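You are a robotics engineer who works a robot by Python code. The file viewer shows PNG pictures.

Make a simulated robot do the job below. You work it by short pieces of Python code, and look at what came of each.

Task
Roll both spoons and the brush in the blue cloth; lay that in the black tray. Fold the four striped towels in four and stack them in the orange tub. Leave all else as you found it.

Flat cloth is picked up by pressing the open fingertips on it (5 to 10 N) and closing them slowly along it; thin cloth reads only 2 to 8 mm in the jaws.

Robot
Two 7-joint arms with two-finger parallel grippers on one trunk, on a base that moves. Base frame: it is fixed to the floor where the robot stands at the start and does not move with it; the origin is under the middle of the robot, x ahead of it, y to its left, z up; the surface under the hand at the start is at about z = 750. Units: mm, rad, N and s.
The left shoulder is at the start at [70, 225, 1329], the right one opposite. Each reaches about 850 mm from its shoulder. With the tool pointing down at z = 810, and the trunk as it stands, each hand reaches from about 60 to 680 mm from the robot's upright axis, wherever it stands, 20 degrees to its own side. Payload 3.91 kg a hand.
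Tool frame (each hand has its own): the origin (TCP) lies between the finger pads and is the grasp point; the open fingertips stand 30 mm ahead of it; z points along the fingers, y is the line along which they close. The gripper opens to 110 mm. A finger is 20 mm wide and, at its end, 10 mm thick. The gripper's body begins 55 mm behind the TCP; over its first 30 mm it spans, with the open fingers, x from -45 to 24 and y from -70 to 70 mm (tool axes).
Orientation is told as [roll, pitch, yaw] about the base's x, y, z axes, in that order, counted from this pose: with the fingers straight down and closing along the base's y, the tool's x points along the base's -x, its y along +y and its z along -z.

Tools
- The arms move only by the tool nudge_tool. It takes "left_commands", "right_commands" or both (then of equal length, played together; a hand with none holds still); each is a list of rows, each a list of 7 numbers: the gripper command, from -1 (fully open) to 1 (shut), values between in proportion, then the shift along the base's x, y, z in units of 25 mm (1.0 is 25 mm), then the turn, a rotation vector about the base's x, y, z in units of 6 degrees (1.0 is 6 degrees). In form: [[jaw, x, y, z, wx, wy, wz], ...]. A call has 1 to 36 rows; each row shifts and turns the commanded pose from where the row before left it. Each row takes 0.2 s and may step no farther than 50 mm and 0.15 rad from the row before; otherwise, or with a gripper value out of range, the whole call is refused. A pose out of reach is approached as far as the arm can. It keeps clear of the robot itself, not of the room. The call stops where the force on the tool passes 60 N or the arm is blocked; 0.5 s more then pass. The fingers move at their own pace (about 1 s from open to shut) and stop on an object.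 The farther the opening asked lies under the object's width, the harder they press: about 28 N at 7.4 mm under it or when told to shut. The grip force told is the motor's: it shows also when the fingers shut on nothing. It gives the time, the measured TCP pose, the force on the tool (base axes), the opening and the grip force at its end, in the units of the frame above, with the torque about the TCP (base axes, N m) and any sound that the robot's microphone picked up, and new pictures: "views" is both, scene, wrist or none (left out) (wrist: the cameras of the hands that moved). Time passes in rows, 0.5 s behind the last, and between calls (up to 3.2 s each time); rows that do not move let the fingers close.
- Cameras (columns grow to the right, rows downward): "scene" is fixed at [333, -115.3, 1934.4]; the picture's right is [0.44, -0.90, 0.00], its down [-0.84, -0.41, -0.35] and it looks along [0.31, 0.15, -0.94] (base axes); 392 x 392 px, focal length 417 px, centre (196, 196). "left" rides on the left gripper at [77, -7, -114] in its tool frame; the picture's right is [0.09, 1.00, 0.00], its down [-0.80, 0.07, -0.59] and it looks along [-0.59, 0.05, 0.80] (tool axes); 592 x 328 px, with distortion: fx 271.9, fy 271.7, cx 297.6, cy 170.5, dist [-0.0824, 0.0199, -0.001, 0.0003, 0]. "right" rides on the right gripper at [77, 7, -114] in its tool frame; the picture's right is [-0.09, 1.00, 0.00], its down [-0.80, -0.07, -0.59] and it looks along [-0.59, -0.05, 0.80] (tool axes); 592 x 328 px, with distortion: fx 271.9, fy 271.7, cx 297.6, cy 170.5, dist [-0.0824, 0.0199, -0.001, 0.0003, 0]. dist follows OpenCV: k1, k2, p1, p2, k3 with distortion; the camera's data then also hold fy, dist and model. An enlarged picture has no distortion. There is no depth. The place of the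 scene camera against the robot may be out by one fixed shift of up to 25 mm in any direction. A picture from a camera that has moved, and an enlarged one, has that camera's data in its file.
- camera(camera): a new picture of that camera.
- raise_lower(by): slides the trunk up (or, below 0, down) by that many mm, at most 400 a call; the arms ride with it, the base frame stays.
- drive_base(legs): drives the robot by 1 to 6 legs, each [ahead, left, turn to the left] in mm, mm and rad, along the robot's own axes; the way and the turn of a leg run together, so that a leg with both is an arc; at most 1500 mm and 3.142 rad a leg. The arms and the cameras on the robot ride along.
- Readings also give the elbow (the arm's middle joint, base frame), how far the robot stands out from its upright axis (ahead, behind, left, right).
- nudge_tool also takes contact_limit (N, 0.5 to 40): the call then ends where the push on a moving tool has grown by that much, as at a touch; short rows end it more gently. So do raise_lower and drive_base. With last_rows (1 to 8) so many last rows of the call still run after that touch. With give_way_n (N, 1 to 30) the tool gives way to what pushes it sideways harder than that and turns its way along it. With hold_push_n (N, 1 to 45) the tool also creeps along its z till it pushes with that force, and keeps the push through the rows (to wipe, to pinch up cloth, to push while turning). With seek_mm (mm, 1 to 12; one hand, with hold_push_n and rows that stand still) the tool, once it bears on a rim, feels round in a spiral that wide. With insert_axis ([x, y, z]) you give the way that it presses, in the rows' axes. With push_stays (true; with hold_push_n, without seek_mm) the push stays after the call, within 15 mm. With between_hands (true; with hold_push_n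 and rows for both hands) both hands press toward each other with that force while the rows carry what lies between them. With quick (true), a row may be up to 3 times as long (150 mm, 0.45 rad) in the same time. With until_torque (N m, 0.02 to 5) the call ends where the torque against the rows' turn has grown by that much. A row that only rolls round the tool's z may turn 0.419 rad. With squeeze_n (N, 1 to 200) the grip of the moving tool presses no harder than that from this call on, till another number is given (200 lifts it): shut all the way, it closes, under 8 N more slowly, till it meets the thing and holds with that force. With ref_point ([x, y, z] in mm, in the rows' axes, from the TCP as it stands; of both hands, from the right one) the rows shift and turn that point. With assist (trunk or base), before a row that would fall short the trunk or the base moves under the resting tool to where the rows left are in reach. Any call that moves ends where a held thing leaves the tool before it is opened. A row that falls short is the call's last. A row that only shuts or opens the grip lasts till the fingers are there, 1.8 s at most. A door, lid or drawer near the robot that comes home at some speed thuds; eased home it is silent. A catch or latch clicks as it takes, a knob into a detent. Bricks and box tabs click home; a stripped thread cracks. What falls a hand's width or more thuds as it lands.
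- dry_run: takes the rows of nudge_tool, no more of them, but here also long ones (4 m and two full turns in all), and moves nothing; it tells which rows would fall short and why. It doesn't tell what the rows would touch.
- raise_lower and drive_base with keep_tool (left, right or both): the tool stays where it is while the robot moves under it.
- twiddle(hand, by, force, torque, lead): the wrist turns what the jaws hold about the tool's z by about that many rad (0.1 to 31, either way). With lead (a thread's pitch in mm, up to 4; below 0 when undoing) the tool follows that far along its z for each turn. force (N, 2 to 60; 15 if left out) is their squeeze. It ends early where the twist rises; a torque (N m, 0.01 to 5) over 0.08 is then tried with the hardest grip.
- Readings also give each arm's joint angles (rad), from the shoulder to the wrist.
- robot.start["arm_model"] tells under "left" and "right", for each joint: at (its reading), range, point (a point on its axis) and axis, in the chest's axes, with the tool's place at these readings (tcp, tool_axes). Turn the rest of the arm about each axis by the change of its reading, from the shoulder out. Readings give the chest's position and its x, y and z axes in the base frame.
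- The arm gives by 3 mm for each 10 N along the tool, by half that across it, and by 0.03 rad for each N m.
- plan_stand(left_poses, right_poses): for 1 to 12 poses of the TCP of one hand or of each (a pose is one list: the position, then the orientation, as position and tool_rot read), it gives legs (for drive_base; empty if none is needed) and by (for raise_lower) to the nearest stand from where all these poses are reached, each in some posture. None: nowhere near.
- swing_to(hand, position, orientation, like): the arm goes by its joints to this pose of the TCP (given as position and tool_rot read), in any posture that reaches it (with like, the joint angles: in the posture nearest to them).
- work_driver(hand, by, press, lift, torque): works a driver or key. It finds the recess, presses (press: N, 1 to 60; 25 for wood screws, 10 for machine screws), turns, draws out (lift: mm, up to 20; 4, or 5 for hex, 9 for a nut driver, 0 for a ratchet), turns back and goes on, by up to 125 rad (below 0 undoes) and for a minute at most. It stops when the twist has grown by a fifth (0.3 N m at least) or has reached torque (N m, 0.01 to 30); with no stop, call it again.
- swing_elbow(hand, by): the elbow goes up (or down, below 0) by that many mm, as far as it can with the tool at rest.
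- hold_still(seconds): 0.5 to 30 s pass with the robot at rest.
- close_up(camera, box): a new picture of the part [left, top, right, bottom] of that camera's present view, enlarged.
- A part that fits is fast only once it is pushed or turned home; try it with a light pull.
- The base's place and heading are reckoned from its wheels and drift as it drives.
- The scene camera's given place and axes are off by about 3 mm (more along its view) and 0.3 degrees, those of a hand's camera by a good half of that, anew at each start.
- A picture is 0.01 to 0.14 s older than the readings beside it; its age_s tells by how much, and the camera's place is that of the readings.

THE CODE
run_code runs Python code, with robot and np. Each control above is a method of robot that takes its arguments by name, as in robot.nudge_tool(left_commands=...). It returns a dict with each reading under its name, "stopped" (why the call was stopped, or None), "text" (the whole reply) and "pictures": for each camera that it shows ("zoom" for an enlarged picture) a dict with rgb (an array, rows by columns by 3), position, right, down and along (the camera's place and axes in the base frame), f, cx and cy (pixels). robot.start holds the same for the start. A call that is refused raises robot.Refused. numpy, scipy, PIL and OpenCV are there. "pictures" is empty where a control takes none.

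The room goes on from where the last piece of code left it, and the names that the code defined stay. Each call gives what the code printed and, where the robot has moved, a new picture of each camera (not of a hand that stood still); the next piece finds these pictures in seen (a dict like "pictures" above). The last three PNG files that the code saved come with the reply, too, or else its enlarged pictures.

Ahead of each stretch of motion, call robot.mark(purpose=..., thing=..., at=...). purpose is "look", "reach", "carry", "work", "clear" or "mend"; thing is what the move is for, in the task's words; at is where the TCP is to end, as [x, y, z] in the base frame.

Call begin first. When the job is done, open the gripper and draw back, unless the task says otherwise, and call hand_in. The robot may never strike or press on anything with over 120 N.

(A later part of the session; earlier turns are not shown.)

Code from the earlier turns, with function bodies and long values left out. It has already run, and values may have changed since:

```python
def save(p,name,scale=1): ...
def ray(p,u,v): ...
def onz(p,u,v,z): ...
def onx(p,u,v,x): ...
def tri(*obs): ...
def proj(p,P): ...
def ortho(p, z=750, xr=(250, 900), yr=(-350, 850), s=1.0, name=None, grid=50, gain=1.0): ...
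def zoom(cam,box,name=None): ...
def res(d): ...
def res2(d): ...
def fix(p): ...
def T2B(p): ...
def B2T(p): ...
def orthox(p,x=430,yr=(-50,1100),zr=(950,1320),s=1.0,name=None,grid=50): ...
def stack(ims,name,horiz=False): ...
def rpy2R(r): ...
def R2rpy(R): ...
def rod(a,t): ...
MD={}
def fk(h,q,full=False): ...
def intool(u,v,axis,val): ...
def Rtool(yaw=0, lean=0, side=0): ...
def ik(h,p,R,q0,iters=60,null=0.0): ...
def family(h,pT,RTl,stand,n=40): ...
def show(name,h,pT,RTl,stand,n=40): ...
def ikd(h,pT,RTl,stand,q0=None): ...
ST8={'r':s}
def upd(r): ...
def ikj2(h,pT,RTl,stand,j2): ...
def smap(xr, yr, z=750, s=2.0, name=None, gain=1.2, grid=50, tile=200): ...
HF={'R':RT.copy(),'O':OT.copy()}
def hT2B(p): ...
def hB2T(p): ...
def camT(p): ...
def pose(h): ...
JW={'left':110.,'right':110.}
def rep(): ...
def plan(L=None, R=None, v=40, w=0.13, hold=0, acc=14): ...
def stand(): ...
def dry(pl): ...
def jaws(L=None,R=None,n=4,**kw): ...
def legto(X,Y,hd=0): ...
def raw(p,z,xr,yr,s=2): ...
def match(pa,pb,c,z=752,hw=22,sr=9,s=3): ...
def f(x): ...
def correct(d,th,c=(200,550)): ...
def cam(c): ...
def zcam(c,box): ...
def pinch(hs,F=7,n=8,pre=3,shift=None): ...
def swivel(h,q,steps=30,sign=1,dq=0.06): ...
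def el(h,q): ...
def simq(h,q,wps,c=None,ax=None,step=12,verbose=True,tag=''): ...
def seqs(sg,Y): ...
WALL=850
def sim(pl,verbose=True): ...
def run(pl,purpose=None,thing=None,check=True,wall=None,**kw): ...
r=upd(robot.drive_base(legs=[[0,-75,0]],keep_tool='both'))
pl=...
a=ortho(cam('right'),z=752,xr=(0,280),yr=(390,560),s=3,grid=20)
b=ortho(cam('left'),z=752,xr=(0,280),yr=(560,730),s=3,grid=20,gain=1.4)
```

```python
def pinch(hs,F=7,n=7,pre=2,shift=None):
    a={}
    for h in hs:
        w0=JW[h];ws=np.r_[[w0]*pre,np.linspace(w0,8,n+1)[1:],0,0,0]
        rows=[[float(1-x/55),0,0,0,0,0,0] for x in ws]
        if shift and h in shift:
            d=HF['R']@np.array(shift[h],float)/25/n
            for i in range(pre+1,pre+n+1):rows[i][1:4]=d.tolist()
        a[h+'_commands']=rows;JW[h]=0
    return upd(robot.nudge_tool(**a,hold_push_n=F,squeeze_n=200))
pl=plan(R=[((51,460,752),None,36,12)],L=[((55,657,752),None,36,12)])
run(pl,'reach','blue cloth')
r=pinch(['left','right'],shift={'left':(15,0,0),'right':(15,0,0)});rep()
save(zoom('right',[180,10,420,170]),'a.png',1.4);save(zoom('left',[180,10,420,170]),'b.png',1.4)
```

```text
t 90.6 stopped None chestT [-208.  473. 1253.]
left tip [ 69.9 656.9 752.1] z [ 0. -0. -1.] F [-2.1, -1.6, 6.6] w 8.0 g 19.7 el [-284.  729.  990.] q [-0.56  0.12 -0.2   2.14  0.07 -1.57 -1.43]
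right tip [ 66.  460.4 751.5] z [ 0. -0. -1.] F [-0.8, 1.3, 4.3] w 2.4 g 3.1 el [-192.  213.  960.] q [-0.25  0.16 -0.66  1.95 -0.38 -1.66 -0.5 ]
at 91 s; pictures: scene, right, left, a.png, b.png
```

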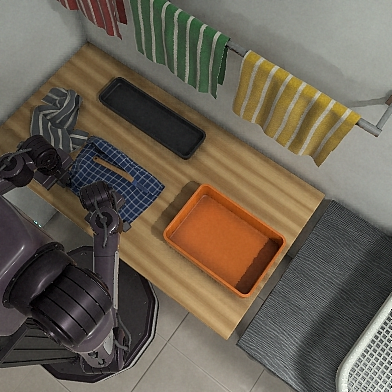

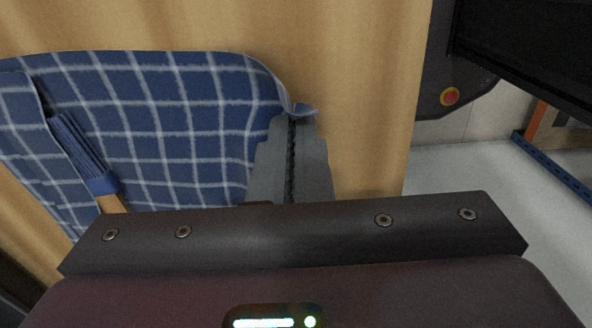

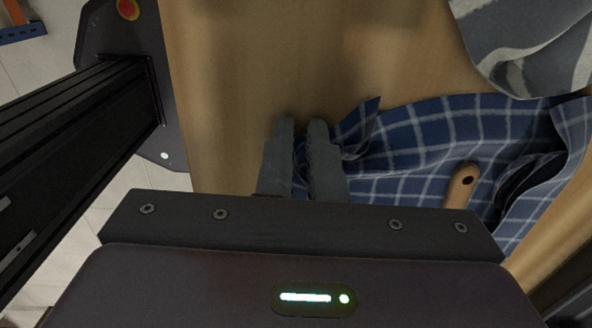

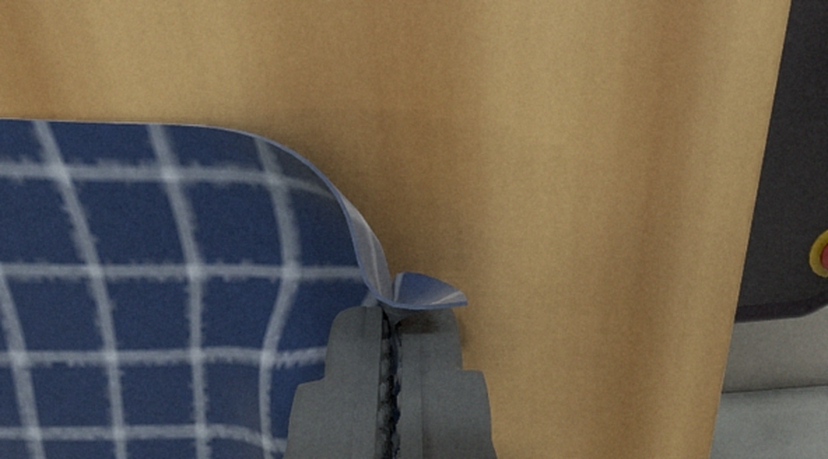

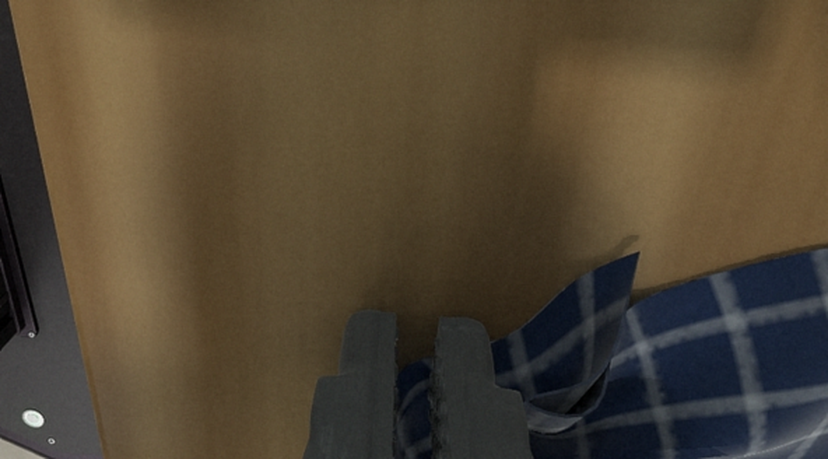

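```python
smap((0,300),(390,730),z=756,s=2.8,grid=20,name='a.png')
save(zoom('left',[230,60,500,210]),'b.png',1.7)
a=ortho(cam('right'),z=752,xr=(0,280),yr=(390,560),s=3,grid=20);b=ortho(cam('left'),z=752,xr=(0,280),yr=(560,730),s=3,grid=20,gain=1.4);stack([b,a],'c.png',True)
print(ST8['r']['text'][-700:])
```

```text
right_tool_rot: [-0.005, 0.0, 1.367]
right_ft_force: [-0.8, 1.3, 4.3]
right_mean force: [-0.94, 0.77, 6.93]
right_torque: [0.01, 0.03, -0.05]
right_gripper_width: 2.4
right_grip_force: 3.1
right_joint angles: [-0.246, 0.157, -0.658, 1.946, -0.379, -1.66, -0.503]
right_elbow: [241.0, 58.0, 960.0]
left joints allow a turn about the tool's z of: [2.269, -5.236]
right joints allow a turn about the tool's z of: [4.538, -2.618]
trunk travel left (down, up): [-749.0, 191.0]
robot x, y, heading: [273.2, 315.5, -0.186]
stands out: [340.0, 260.0, 320.0, 330.0]
chest position: [277.0, 316.2, 1253.4]
chest axes: [[0.983, -0.1838, -0.0007], [0.1838, 0.983, -0.0002], [0.0007, 0.0001, 1.0]]
stops so far: 1
at 91 s; pictures: a.png, b.png, c.png
```

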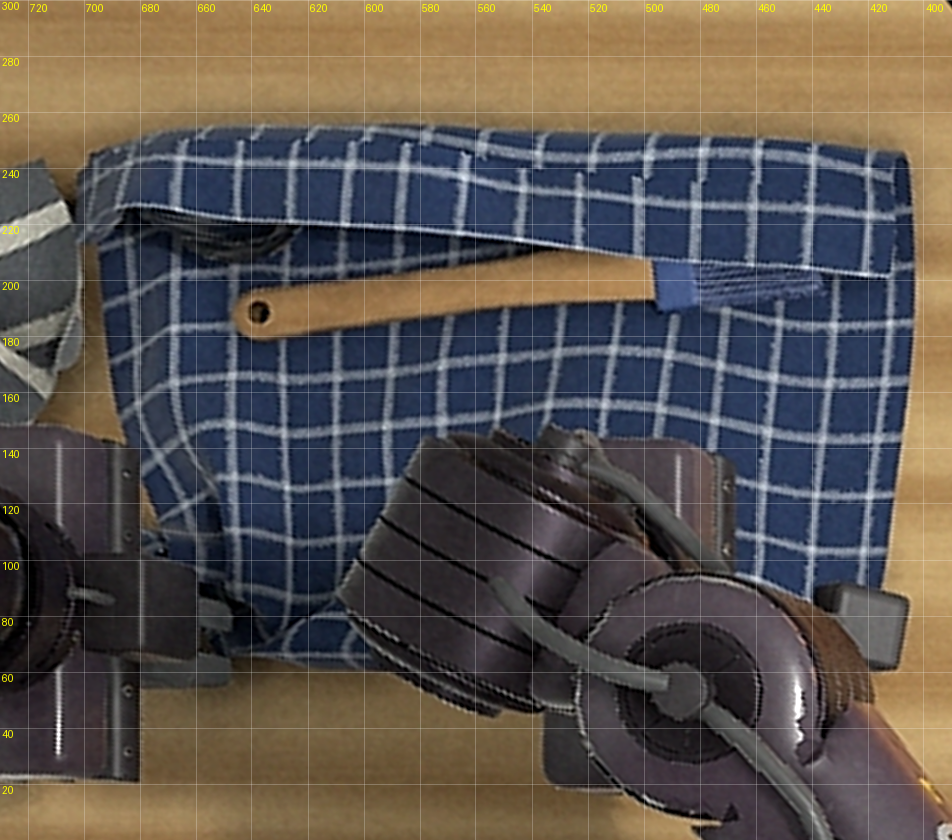

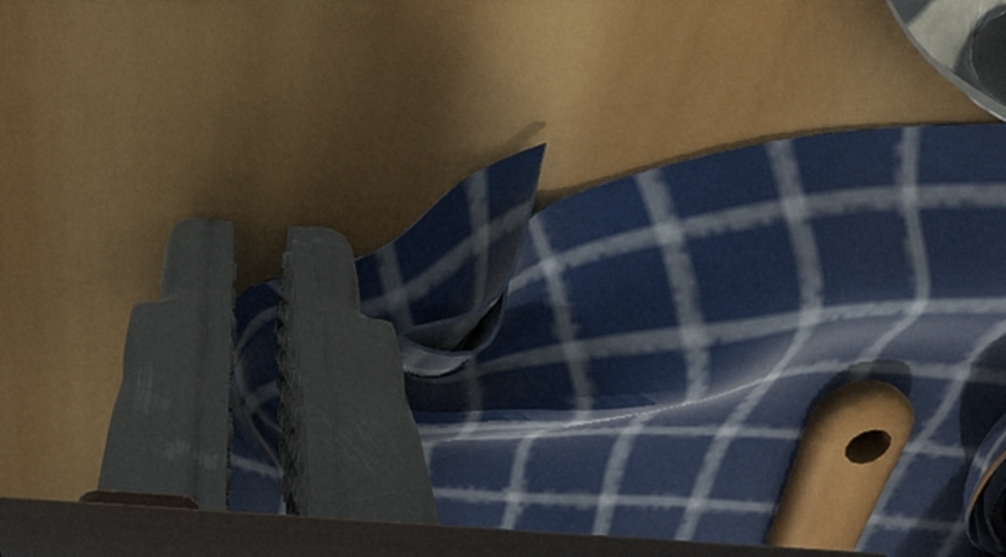

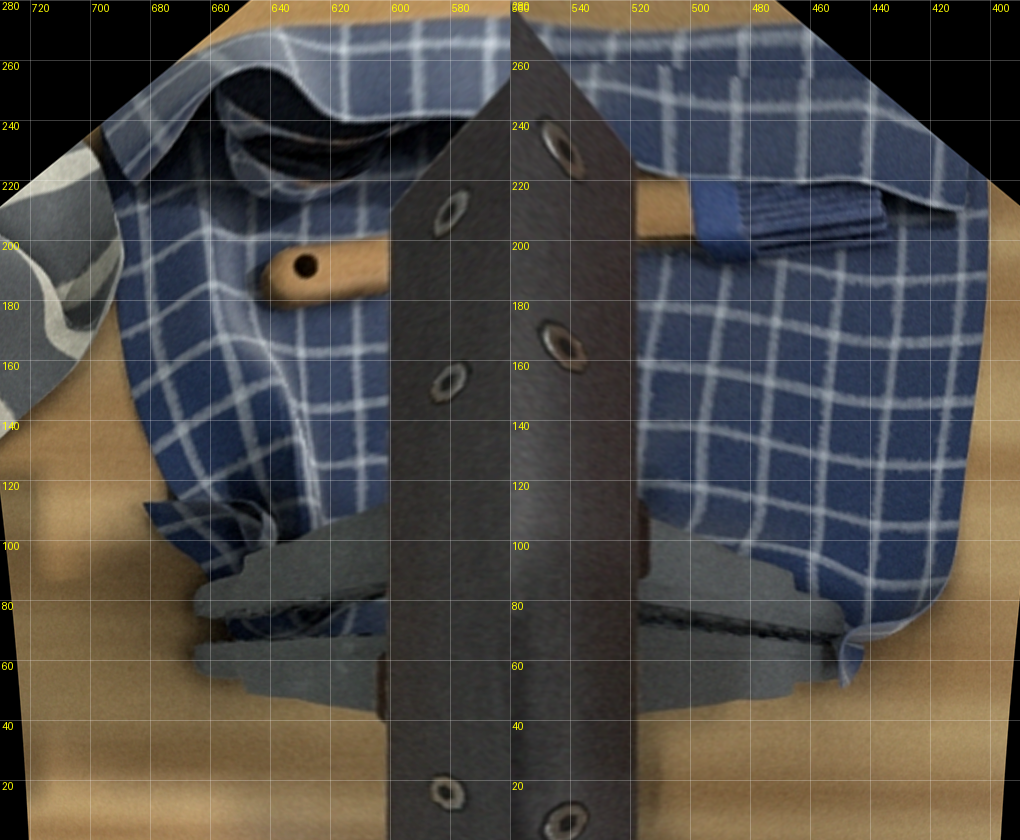

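```python
pl=plan(L=[((74,660,775),None,0),((95,667,805),None,0)],R=[((70,459,775),None,0),((92,457,805),None,0)],v=15)
sim(pl);run(pl,'work','blue cloth');rep()
smap((0,300),(390,730),z=770,s=2.6,grid=20,name='a.png')
save(zoom('left',[150,10,500,210]),'b.png',1.5);save(zoom('right',[90,10,440,210]),'c.png',1.5)
```

```text
left rows 5 maxerr 0.2 margin 0.25 elbowY 719.0 728.0 elbowZmin 975.0 qend [-0.45  0.08 -0.15  2.22  0.06 -1.76 -1.47]
right rows 5 maxerr 0.3 margin 0.18 elbowY 216.0 249.0 elbowZmin 958.0 qend [-0.23  0.03 -0.56  2.02 -0.39 -1.83 -0.62]
STOP stopped in row 2 (left hand): the held thing left the tool; the commanded pose is now the measured one
t 91.5 stopped stopped in row 2 (left hand): the held thing left the tool; the commanded pose is now the measured one chestT [-208.  473. 1253.]
left tip [ 72.7 660.7 769.1] z [ 0.  0. -1.] F [-0.7, 0.3, -0.1] w 0.8 g 0.0 el [-282.  729.  989.] q [-0.55  0.12 -0.19  2.19  0.06 -1.62 -1.43]
right tip [ 68.1 458.8 770.6] z [ 0. -0. -1.] F [-0.6, 0.0, 0.7] w 2.4 g 3.3 el [-196.  220.  961.] q [-0.26  0.13 -0.64  2.   -0.38 -1.72 -0.52]
at 91 s; pictures: scene, right, left, a.png, b.png, c.png
```

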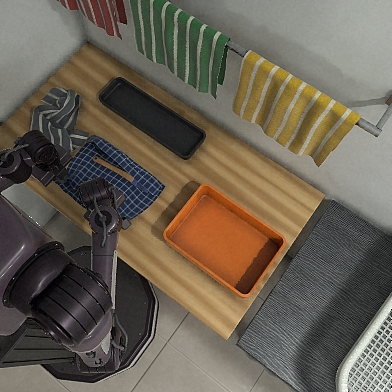

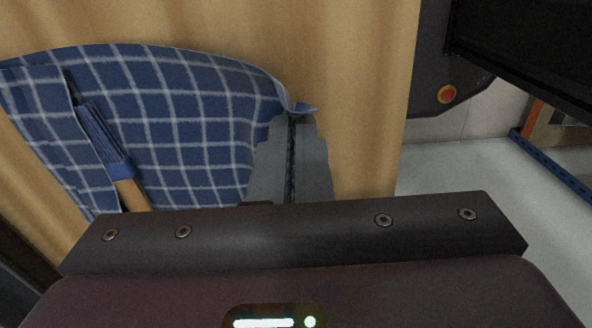

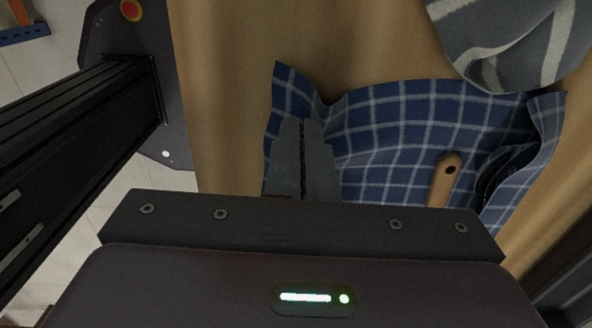

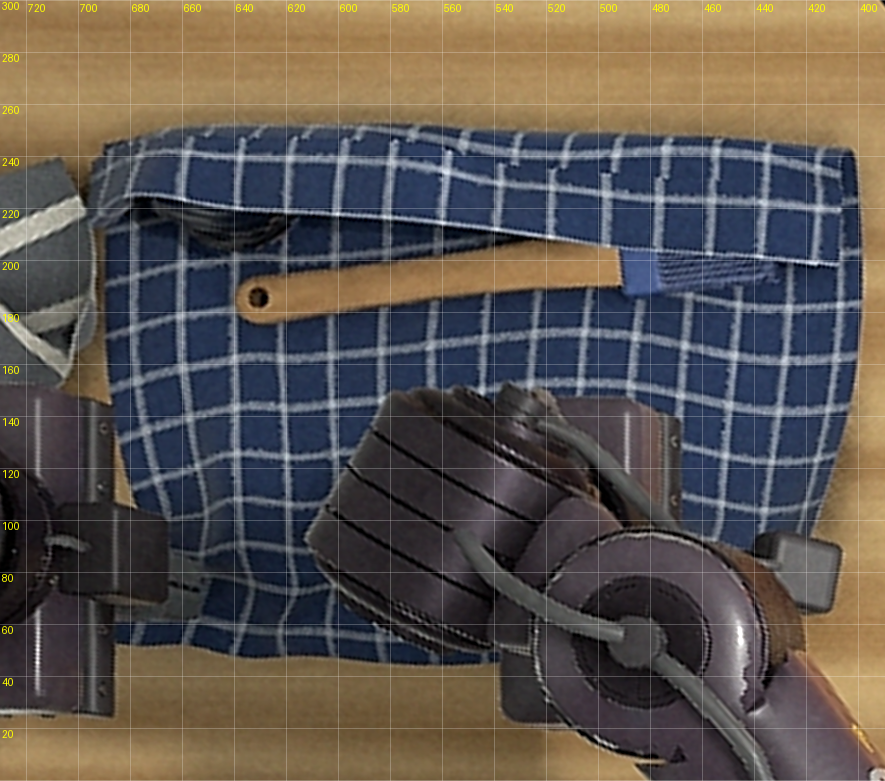

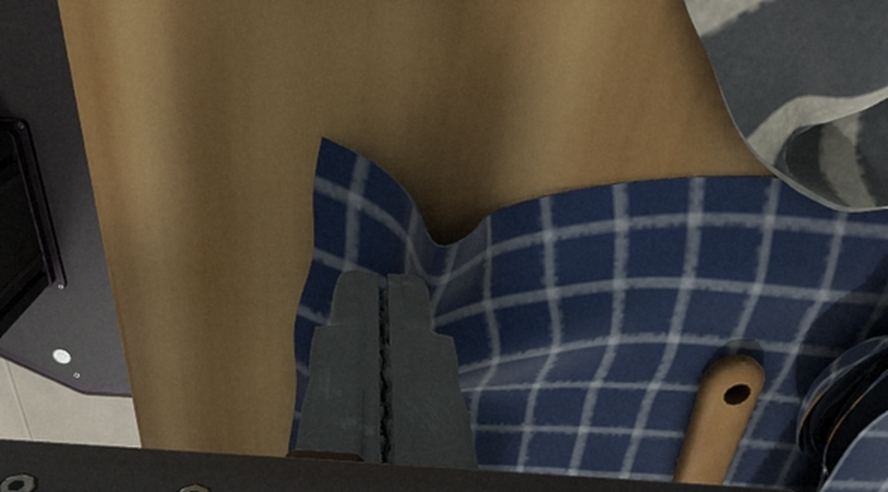

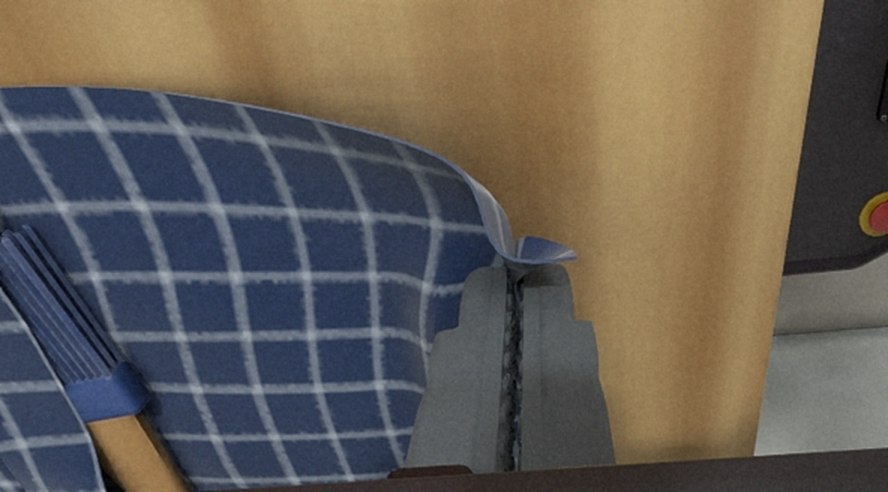

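```python
def pinch(hs,F=6,pre=2,step=5,last=15):
    a={};n=max(1,int(round((max(JW[h] for h in hs)-last)/step)))
    for h in hs:
        w0=JW[h];ws=np.r_[[w0]*pre,np.linspace(w0,last,n+1)[1:],0,0,0]
        a[h+'_commands']=[[float(1-x/55),0,0,0,0,0,0] for x in ws];JW[h]=0
    return upd(robot.nudge_tool(**a,hold_push_n=F,squeeze_n=200))
robot.mark(purpose='mend',thing='blue cloth',at=hT2B([78,642,782]).round().tolist())
pl=plan(L=[((76,650,774),None,38,6),((78,642,765),None,38,6),((78,642,752),None,38,8)])
run(pl)
r=pinch(['left']);rep()
save(zoom('left',[150,10,500,210]),'b.png',1.5)
smap((0,300),(390,730),z=756,s=2.6,grid=20,name='a.png')
```

```text
t 96.8 stopped None chestT [-208.  473. 1254.]
left tip [ 78.6 641.5 751.7] z [ 0. -0. -1.] F [0.9, -0.8, 6.8] w 2.4 g 27.9 el [-271.  734.  984.] q [-0.51  0.14 -0.25  2.12  0.06 -1.59 -1.36]
right tip [ 68.  458.6 770.3] z [ 0. -0. -1.] F [-0.7, -0.2, 0.7] w 2.4 g 3.4 el [-196.  220.  961.] q [-0.26  0.13 -0.64  2.   -0.38 -1.72 -0.52]
at 97 s; pictures: scene, left, b.png, a.png
```

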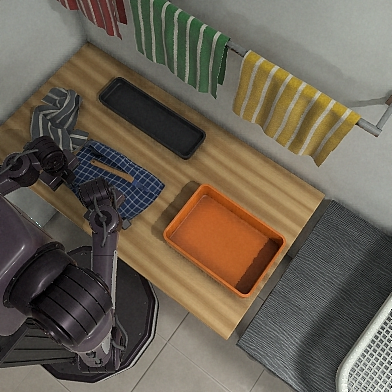

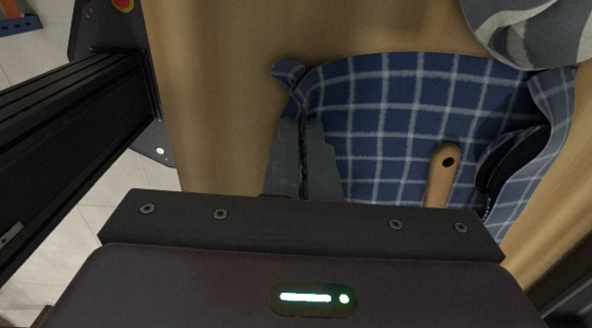

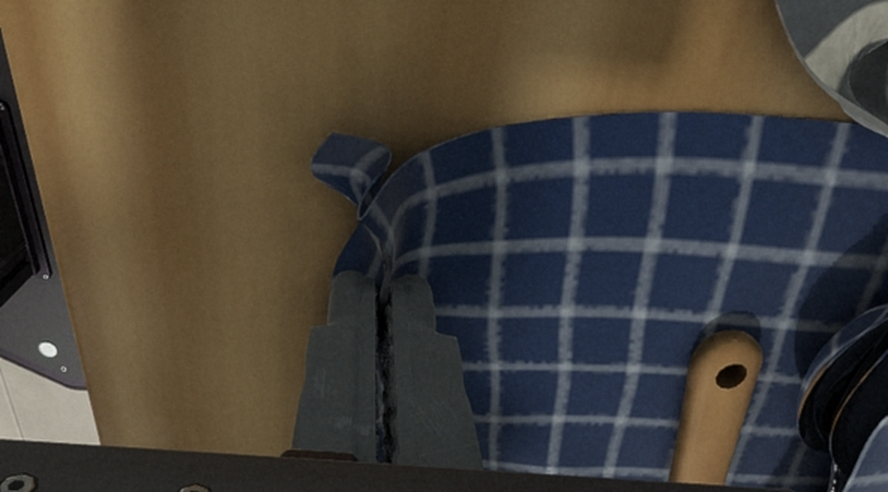

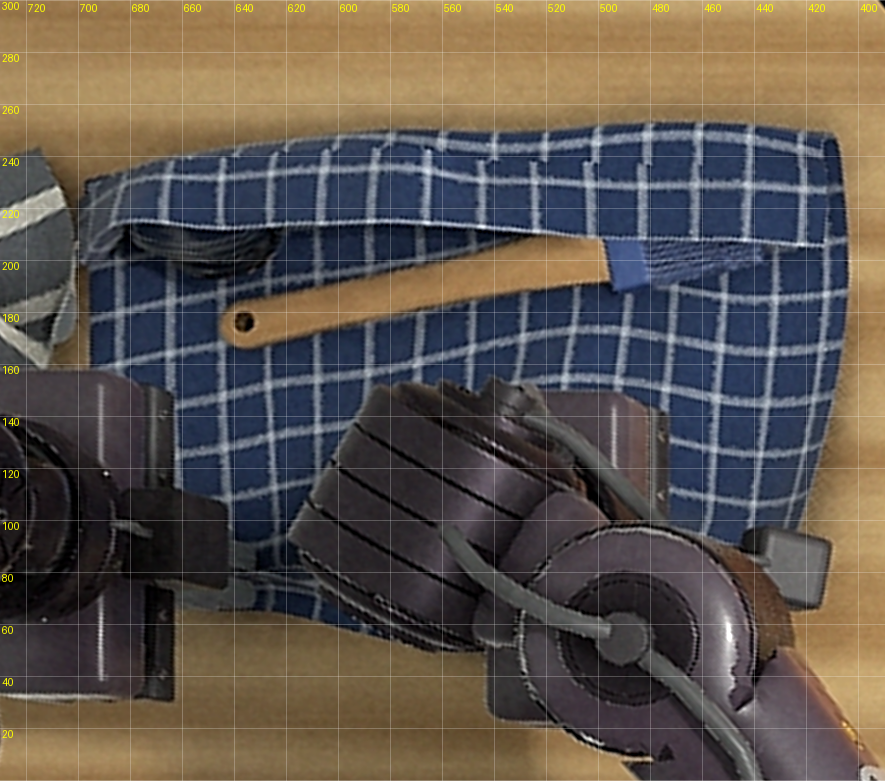

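```python
pl=plan(L=[((88,646,785),None,0),((130,652,820),None,0),((190,655,828),None,0),((250,656,803),None,0),((284,656,766),None,0,12)],
        R=[((85,458,800),None,0),((132,457,835),None,0),((200,456,840),None,0),((265,456,808),None,0),((300,456,766),None,0,12)],v=20)
sim(pl);run(pl,'work','blue cloth');rep()
smap((100,360),(390,730),z=765,s=2.8,grid=20,name='a.png')
save(zoom('left',[100,0,450,200]),'b.png',1.5);save(zoom('right',[160,0,510,200]),'c.png',1.5)
```

```text
left rows 18 maxerr 0.3 margin 0.12 elbowY 692.0 733.0 elbowZmin 953.0 qend [ 0.17 -0.02 -0.12  1.52  0.03 -1.69 -1.5 ]
right rows 18 maxerr 0.4 margin 0.08 elbowY 223.0 307.0 elbowZmin 956.0 qend [ 0.34 -0.15 -0.33  1.26 -0.35 -1.64 -0.85]
Traceback (most recent call last):
  File "code46", line 4, in <module>
    sim(pl);run(pl,'work','blue cloth');rep()
            ~~~^^^^^^^^^^^^^^^^^^^^^^^^
  File "code39", line 18, in run
    if 'every row is in reach' not in t: raise RuntimeError(t)
                                         ^^^^^^^^^^^^^^^^^^^^^
RuntimeError: right hand would fall short: row 18 (row 18: the arm would meet the robot's body; short by 9.0 mm and 0.0 rad; another posture of the arm reaches the last pose; with assist the robot looks for a place from which the rows are in reach)
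at 97 s; pictures: scene
```

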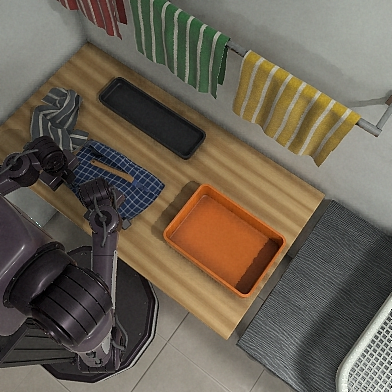

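```python
Lw=[((88,646,785),None,0),((130,652,820),None,0),((190,655,828),None,0),((250,656,803),None,0),((284,656,766),None,0,12)]
def Rw_(yaw,lean,side):
    P=[(85,458,800),(132,457,835),(200,456,840),(265,456,808),(300,456,766)];f=[0.1,.3,.6,.9,1]
    return [(p,Rtool(90+(yaw-90)*k,lean*k,side*k),0,20 if k<1 else 12) for p,k in zip(P,f)]
for a in[(90,0,4),(90,0,8),(90,0,-4),(90,-6,0),(90,6,0),(84,0,0)]:
    pl=plan(L=Lw,R=Rw_(*a),v=20);sim({'right':pl['right']});print(a,dry(pl)[:150])
```

```text
right rows 18 maxerr 0.4 margin 0.09 elbowY 223.0 314.0 elbowZmin 957.0 qend [ 0.31 -0.17 -0.25  1.29 -0.35 -1.62 -0.91]
(90, 0, 4) right hand would fall short: row 16, 17, 18 (row 16: the arm would meet the robot's body; short by 12.0 mm and 0.0 rad; another posture of the arm rea
right rows 18 maxerr 0.3 margin 0.11 elbowY 223.0 322.0 elbowZmin 957.0 qend [ 0.28 -0.21 -0.17  1.32 -0.35 -1.6  -0.98]
(90, 0, 8) right hand would fall short: row 15, 16, 17, 18 (row 15: the arm would meet the robot's body; short by 11.0 mm and 0.0 rad; another posture of the arm
right rows 18 maxerr 0.4 margin 0.06 elbowY 223.0 303.0 elbowZmin 955.0 qend [ 0.38 -0.13 -0.4   1.23 -0.35 -1.66 -0.79]
(90, 0, -4) every row is in reach
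right rows 18 maxerr 0.4 margin 0.03 elbowY 223.0 321.0 elbowZmin 957.0 qend [ 0.41 -0.2  -0.26  1.15 -0.33 -1.71 -0.91]
(90, -6, 0) right hand would fall short: row 16, 17, 18 (row 16: the arm would meet the robot's body; short by 12.0 mm and 0.0 rad; another posture of the arm rea
right rows 18 maxerr 0.4 margin 0.11 elbowY 223.0 292.0 elbowZmin 955.0 qend [ 0.29 -0.08 -0.41  1.36 -0.36 -1.57 -0.78]
(90, 6, 0) every row is in reach
right rows 18 maxerr 0.4 margin 0.08 elbowY 223.0 306.0 elbowZmin 956.0 qend [ 0.34 -0.15 -0.33  1.27 -0.31 -1.64 -0.77]
(84, 0, 0) right hand would fall short: row 17 (row 17: the arm would meet the robot's body; short by 12.0 mm and 0.0 rad; another posture of the arm reaches the
at 97 s; pictures: scene
```

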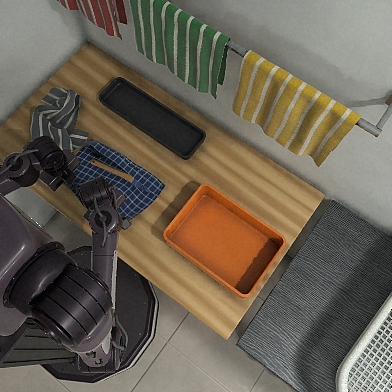

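```python
pl=plan(L=Lw,R=Rw_(90,2,-5),v=20)
run(pl,'work','blue cloth');rep()
smap((100,360),(390,730),z=765,s=2.8,grid=20,name='a.png')
save(zoom('left',[100,0,450,200]),'b.png',1.5);save(zoom('right',[160,0,510,200]),'c.png',1.5)
```

```text
t 100.9 stopped None chestT [-204.  473. 1253.]
left tip [283.6 656.  763.9] z [ 0. -0. -1.] F [-1.8, -2.8, 0.0] w 2.4 g 27.5 el [-79. 692. 960.] q [ 0.15 -0.02 -0.12  1.55  0.   -1.69 -1.47]
right tip [300.8 457.  766.8] z [ 0.04 -0.09 -1.  ] F [-0.5, 2.2, 1.6] w 2.4 g 2.9 el [-16. 291. 981.] q [ 0.35 -0.1  -0.45  1.29 -0.35 -1.66 -0.75]
at 101 s; pictures: scene, right, left, a.png, b.png, c.png
```

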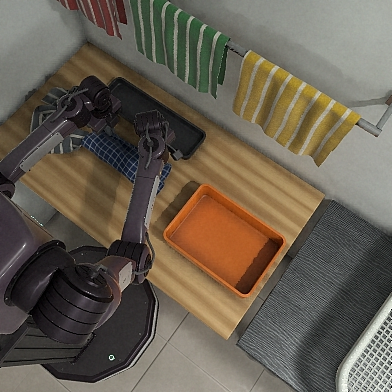

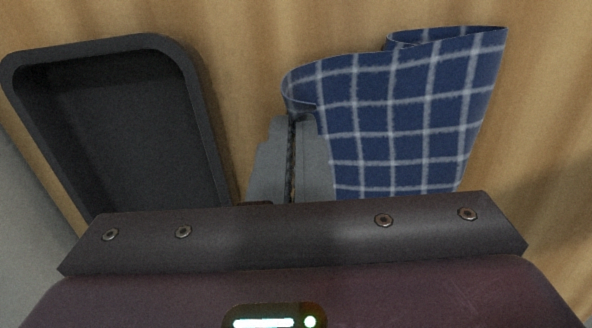

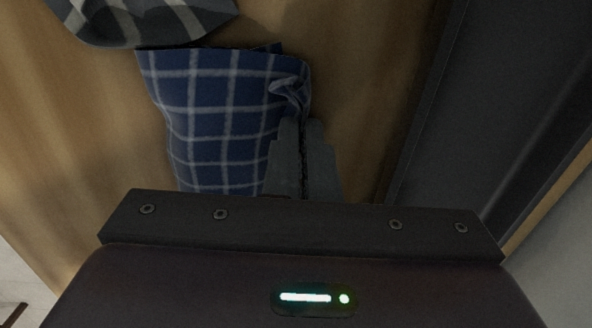

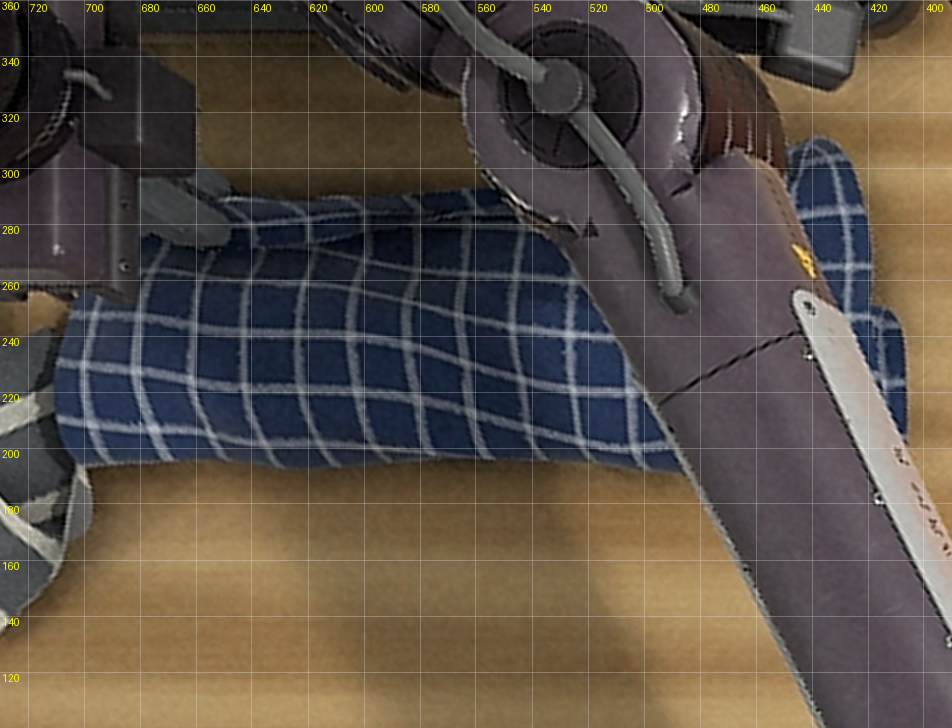

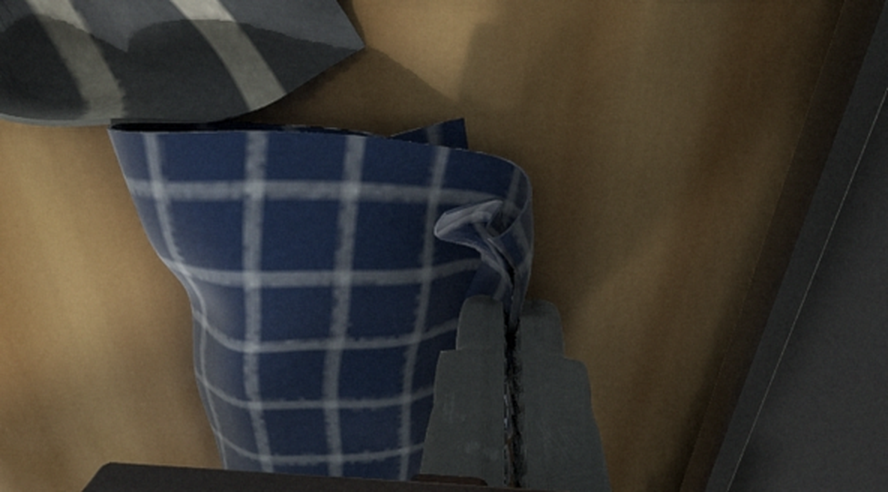

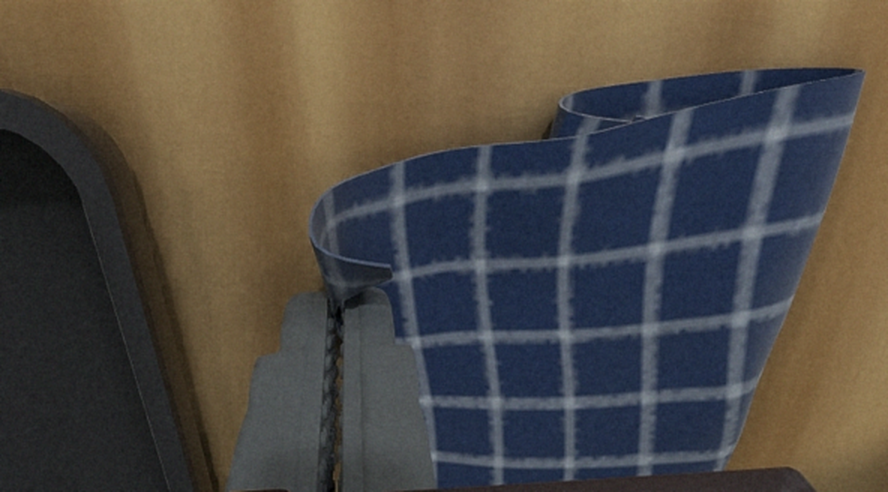

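```python
robot.mark(purpose='clear',thing='blue cloth',at=hT2B([315,457,810]).round().tolist())
jaws(L=15,R=15,n=2)
pl=plan(L=[((300,656,768),None,15,8),((302,654,797),None,25,14),((245,645,810),None,80),((232,642,796),None,86,12)],
        R=[((315,457,770),None,15,8),((314,460,799),None,25,14),((240,480,810),Rtool(90,0,-2),80),((226,484,796),Rtool(90,0,0),86,12)],v=25)
sim(pl);run(pl,'reach','blue cloth');rep()
smap((100,360),(390,730),z=765,s=2.8,grid=20,name='a.png')
a=ortho(cam('right'),z=760,xr=(150,350),yr=(390,560),s=3,grid=20);b=ortho(cam('left'),z=760,xr=(150,350),yr=(560,730),s=3,grid=20,gain=1.4);stack([b,a],'c.png',True)
```

```text
left rows 10 maxerr 0.3 margin 0.18 elbowY 690.0 696.0 elbowZmin 954.0 qend [ 0.01 -0.   -0.17  1.79  0.01 -1.8  -1.43]
right rows 10 maxerr 0.3 margin 0.18 elbowY 291.0 307.0 elbowZmin 964.0 qend [ 0.14 -0.15 -0.43  1.58 -0.37 -1.78 -0.74]
t 105.0 stopped None chestT [-205.  473. 1253.]
left tip [231.9 642.1 795.9] z [ 0. -0. -1.] F [-1.1, -1.1, 0.2] w 86.8 g 0.0 el [-122.  694.  954.] q [ 0.   -0.   -0.17  1.8  -0.01 -1.8  -1.41]
right tip [225.7 484.5 795.1] z [ 0. -0. -1.] F [0.4, 0.4, 2.9] w 86.8 g 0.0 el [-77. 292. 962.] q [ 0.14 -0.11 -0.52  1.6  -0.14 -1.78 -0.88]
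at 105 s; pictures: scene, right, left, a.png, c.png
```

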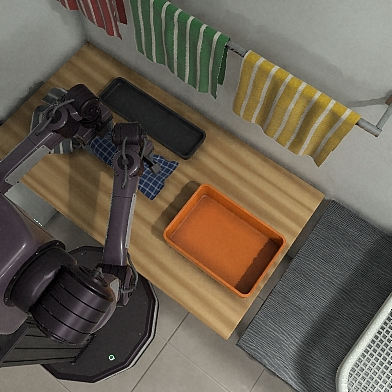

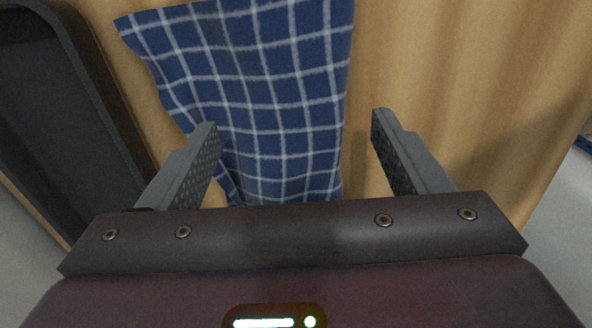

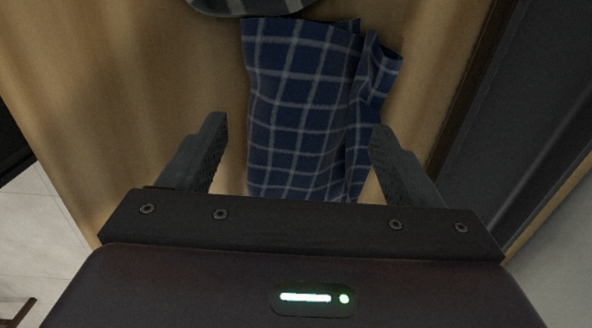

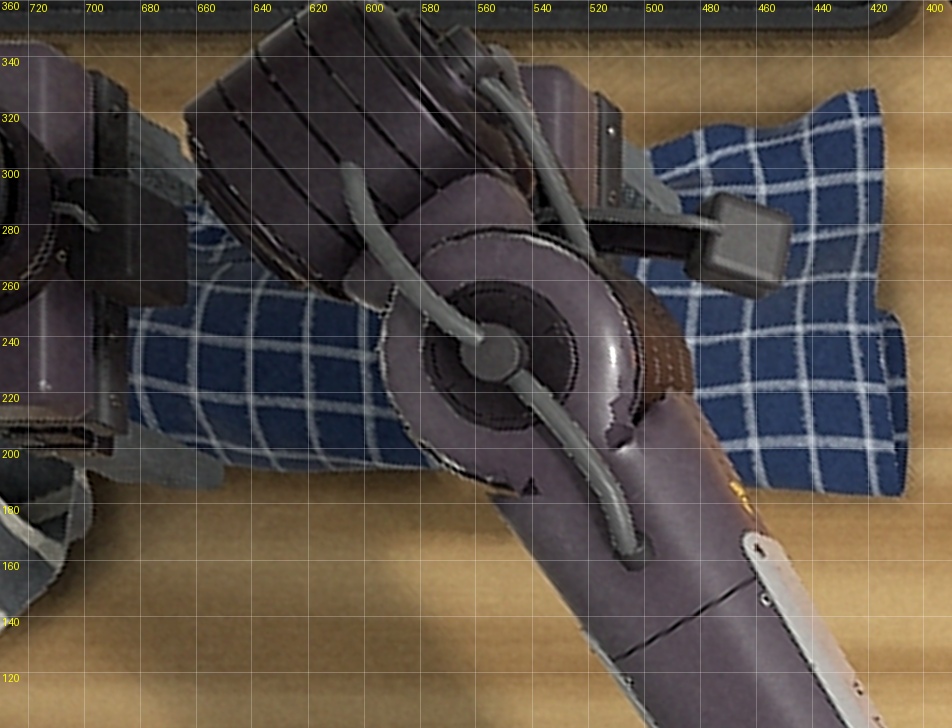

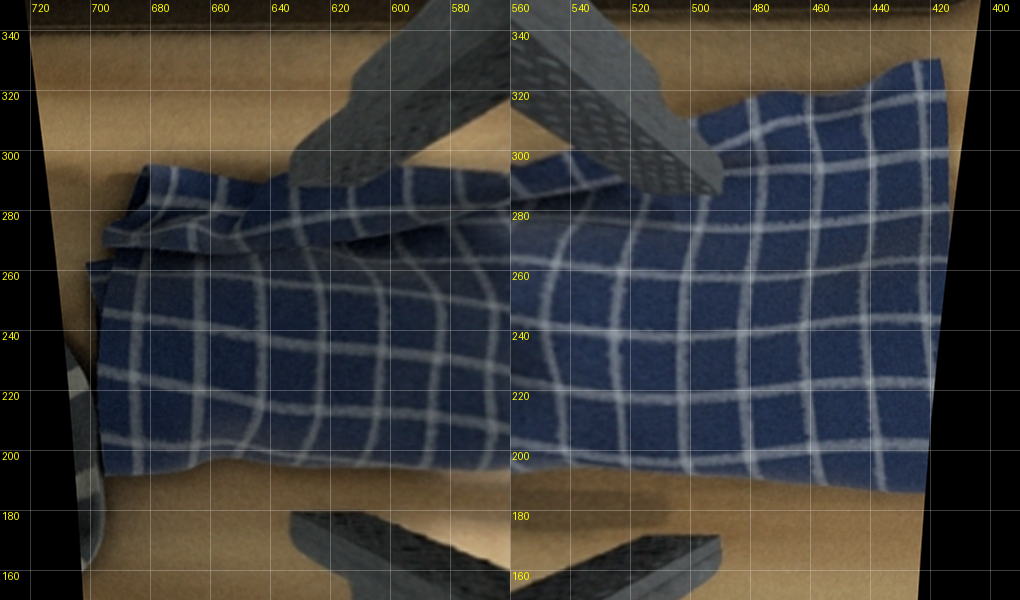

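```python
pl=plan(L=[((224,641,780),None,73,8),((223.5,641,754),None,73,5)],R=[((220,484,780),None,72,8),((220,484,753.5),None,72,5)])
r=run(pl,'reach','blue cloth',contact_limit=7);rep()
if not r['stopped']:
    r=jaws(L=[66,58,50,0,0,0,0,0],R=[65,57,49,0,0,0,0,0],squeeze_n=14);rep()
save(zoom('left',[100,0,450,200]),'b.png',1.5);save(zoom('right',[130,0,480,200]),'c.png',1.5)
```

```text
t 107.3 stopped None chestT [-206.  473. 1253.]
left tip [223.3 640.8 754.6] z [ 0.01  0.   -1.  ] F [-0.8, -0.4, 2.9] w 72.8 g 0.3 el [-136.  699.  953.] q [-0.04  0.01 -0.18  1.74 -0.01 -1.68 -1.4 ]
right tip [220.1 484.  754.1] z [-0. -0. -1.] F [0.3, -1.0, 2.3] w 71.6 g 0.0 el [-82. 285. 960.] q [ 0.12 -0.09 -0.53  1.52 -0.14 -1.67 -0.87]
t 111.4 stopped None chestT [-206.  473. 1253.]
left tip [223.4 641.  755.4] z [ 0.  0. -1.] F [0.2, 2.4, 3.9] w 54.0 g 13.6 el [-134.  698.  953.] q [-0.04  0.01 -0.18  1.73 -0.02 -1.69 -1.4 ]
right tip [221.  483.  757.3] z [ 0.01 -0.   -1.  ] F [-0.2, -2.8, 6.7] w 47.2 g 11.4 el [-82. 285. 960.] q [ 0.12 -0.08 -0.53  1.53 -0.15 -1.67 -0.88]
at 111 s; pictures: scene, right, left, b.png, c.png
```

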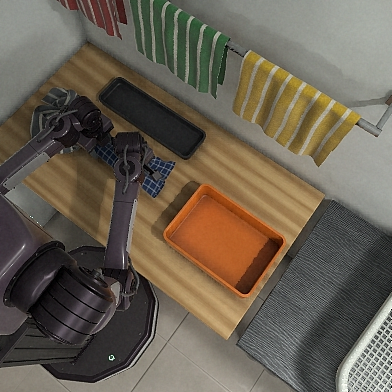

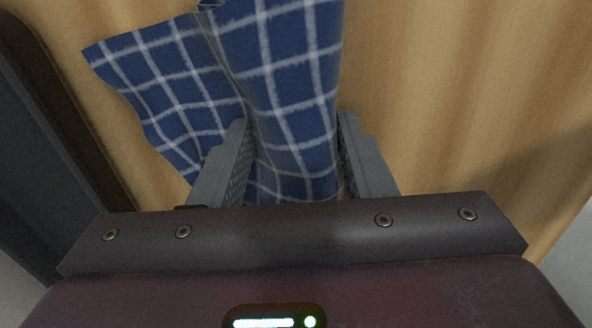

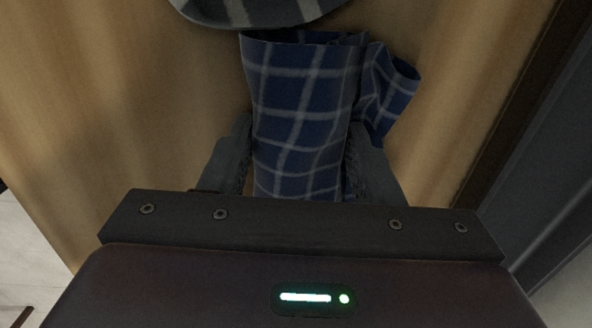

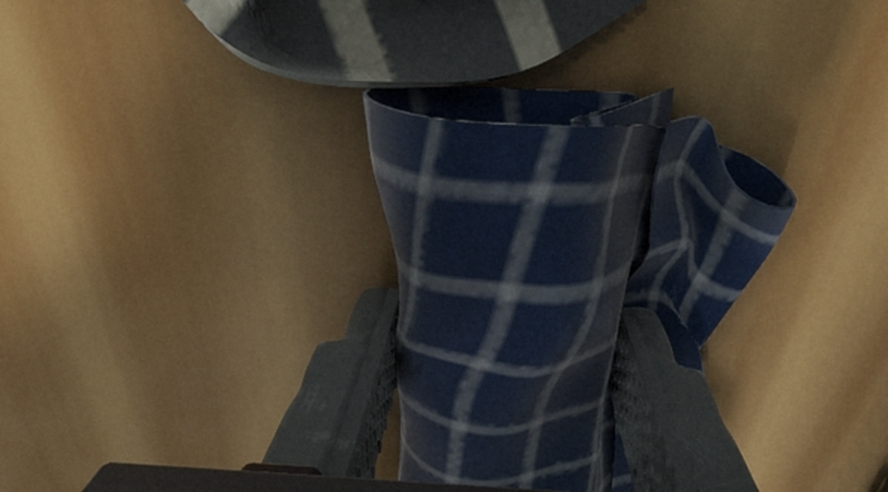

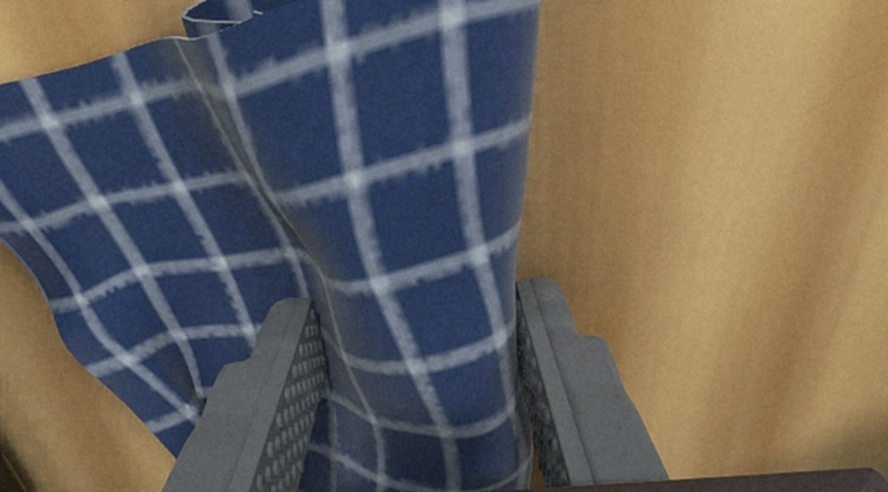

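```python
pl=plan(L=[((223,641,775),None,0,8),((240,650,835),Rtool(-90,8),0)],R=[((221,483,777),None,0,8),((238,492,837),Rtool(90,8),0)],v=18)
sim(pl);run(pl,'carry','blue cloth roll');rep()
smap((100,400),(390,760),z=830,s=2.4,grid=20,name='a.png')
save(zoom('left',[100,0,450,200]),'b.png',1.5);save(zoom('right',[130,0,480,200]),'c.png',1.5)
```

```text
left rows 7 maxerr 0.1 margin 0.24 elbowY 698.0 703.0 elbowZmin 953.0 qend [-0.03  0.02 -0.16  1.93 -0.02 -1.77 -1.41]
right rows 7 maxerr 0.2 margin 0.23 elbowY 280.0 289.0 elbowZmin 960.0 qend [ 0.18 -0.06 -0.59  1.71 -0.14 -1.77 -0.82]
STOP stopped in row 5 (left hand): the held thing left the tool; the commanded pose is now the measured one
t 114.0 stopped stopped in row 5 (left hand): the held thing left the tool; the commanded pose is now the measured one chestT [-205.  473. 1253.]
left tip [227.8 643.2 804. ] z [ 0.07 -0.   -1.  ] F [-0.2, -0.5, 0.1] w 0.0 g 0.0 el [-138.  702.  953.] q [-0.05  0.03 -0.19  1.88  0.05 -1.76 -1.44]
right tip [225.9 487.2 804.3] z [ 0.07  0.   -1.  ] F [0.4, -0.4, 1.1] w 0.0 g 21.7 el [-80. 281. 960.] q [ 0.13 -0.07 -0.56  1.66 -0.14 -1.75 -0.84]
at 114 s; pictures: scene, right, left, a.png, b.png, c.png
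```

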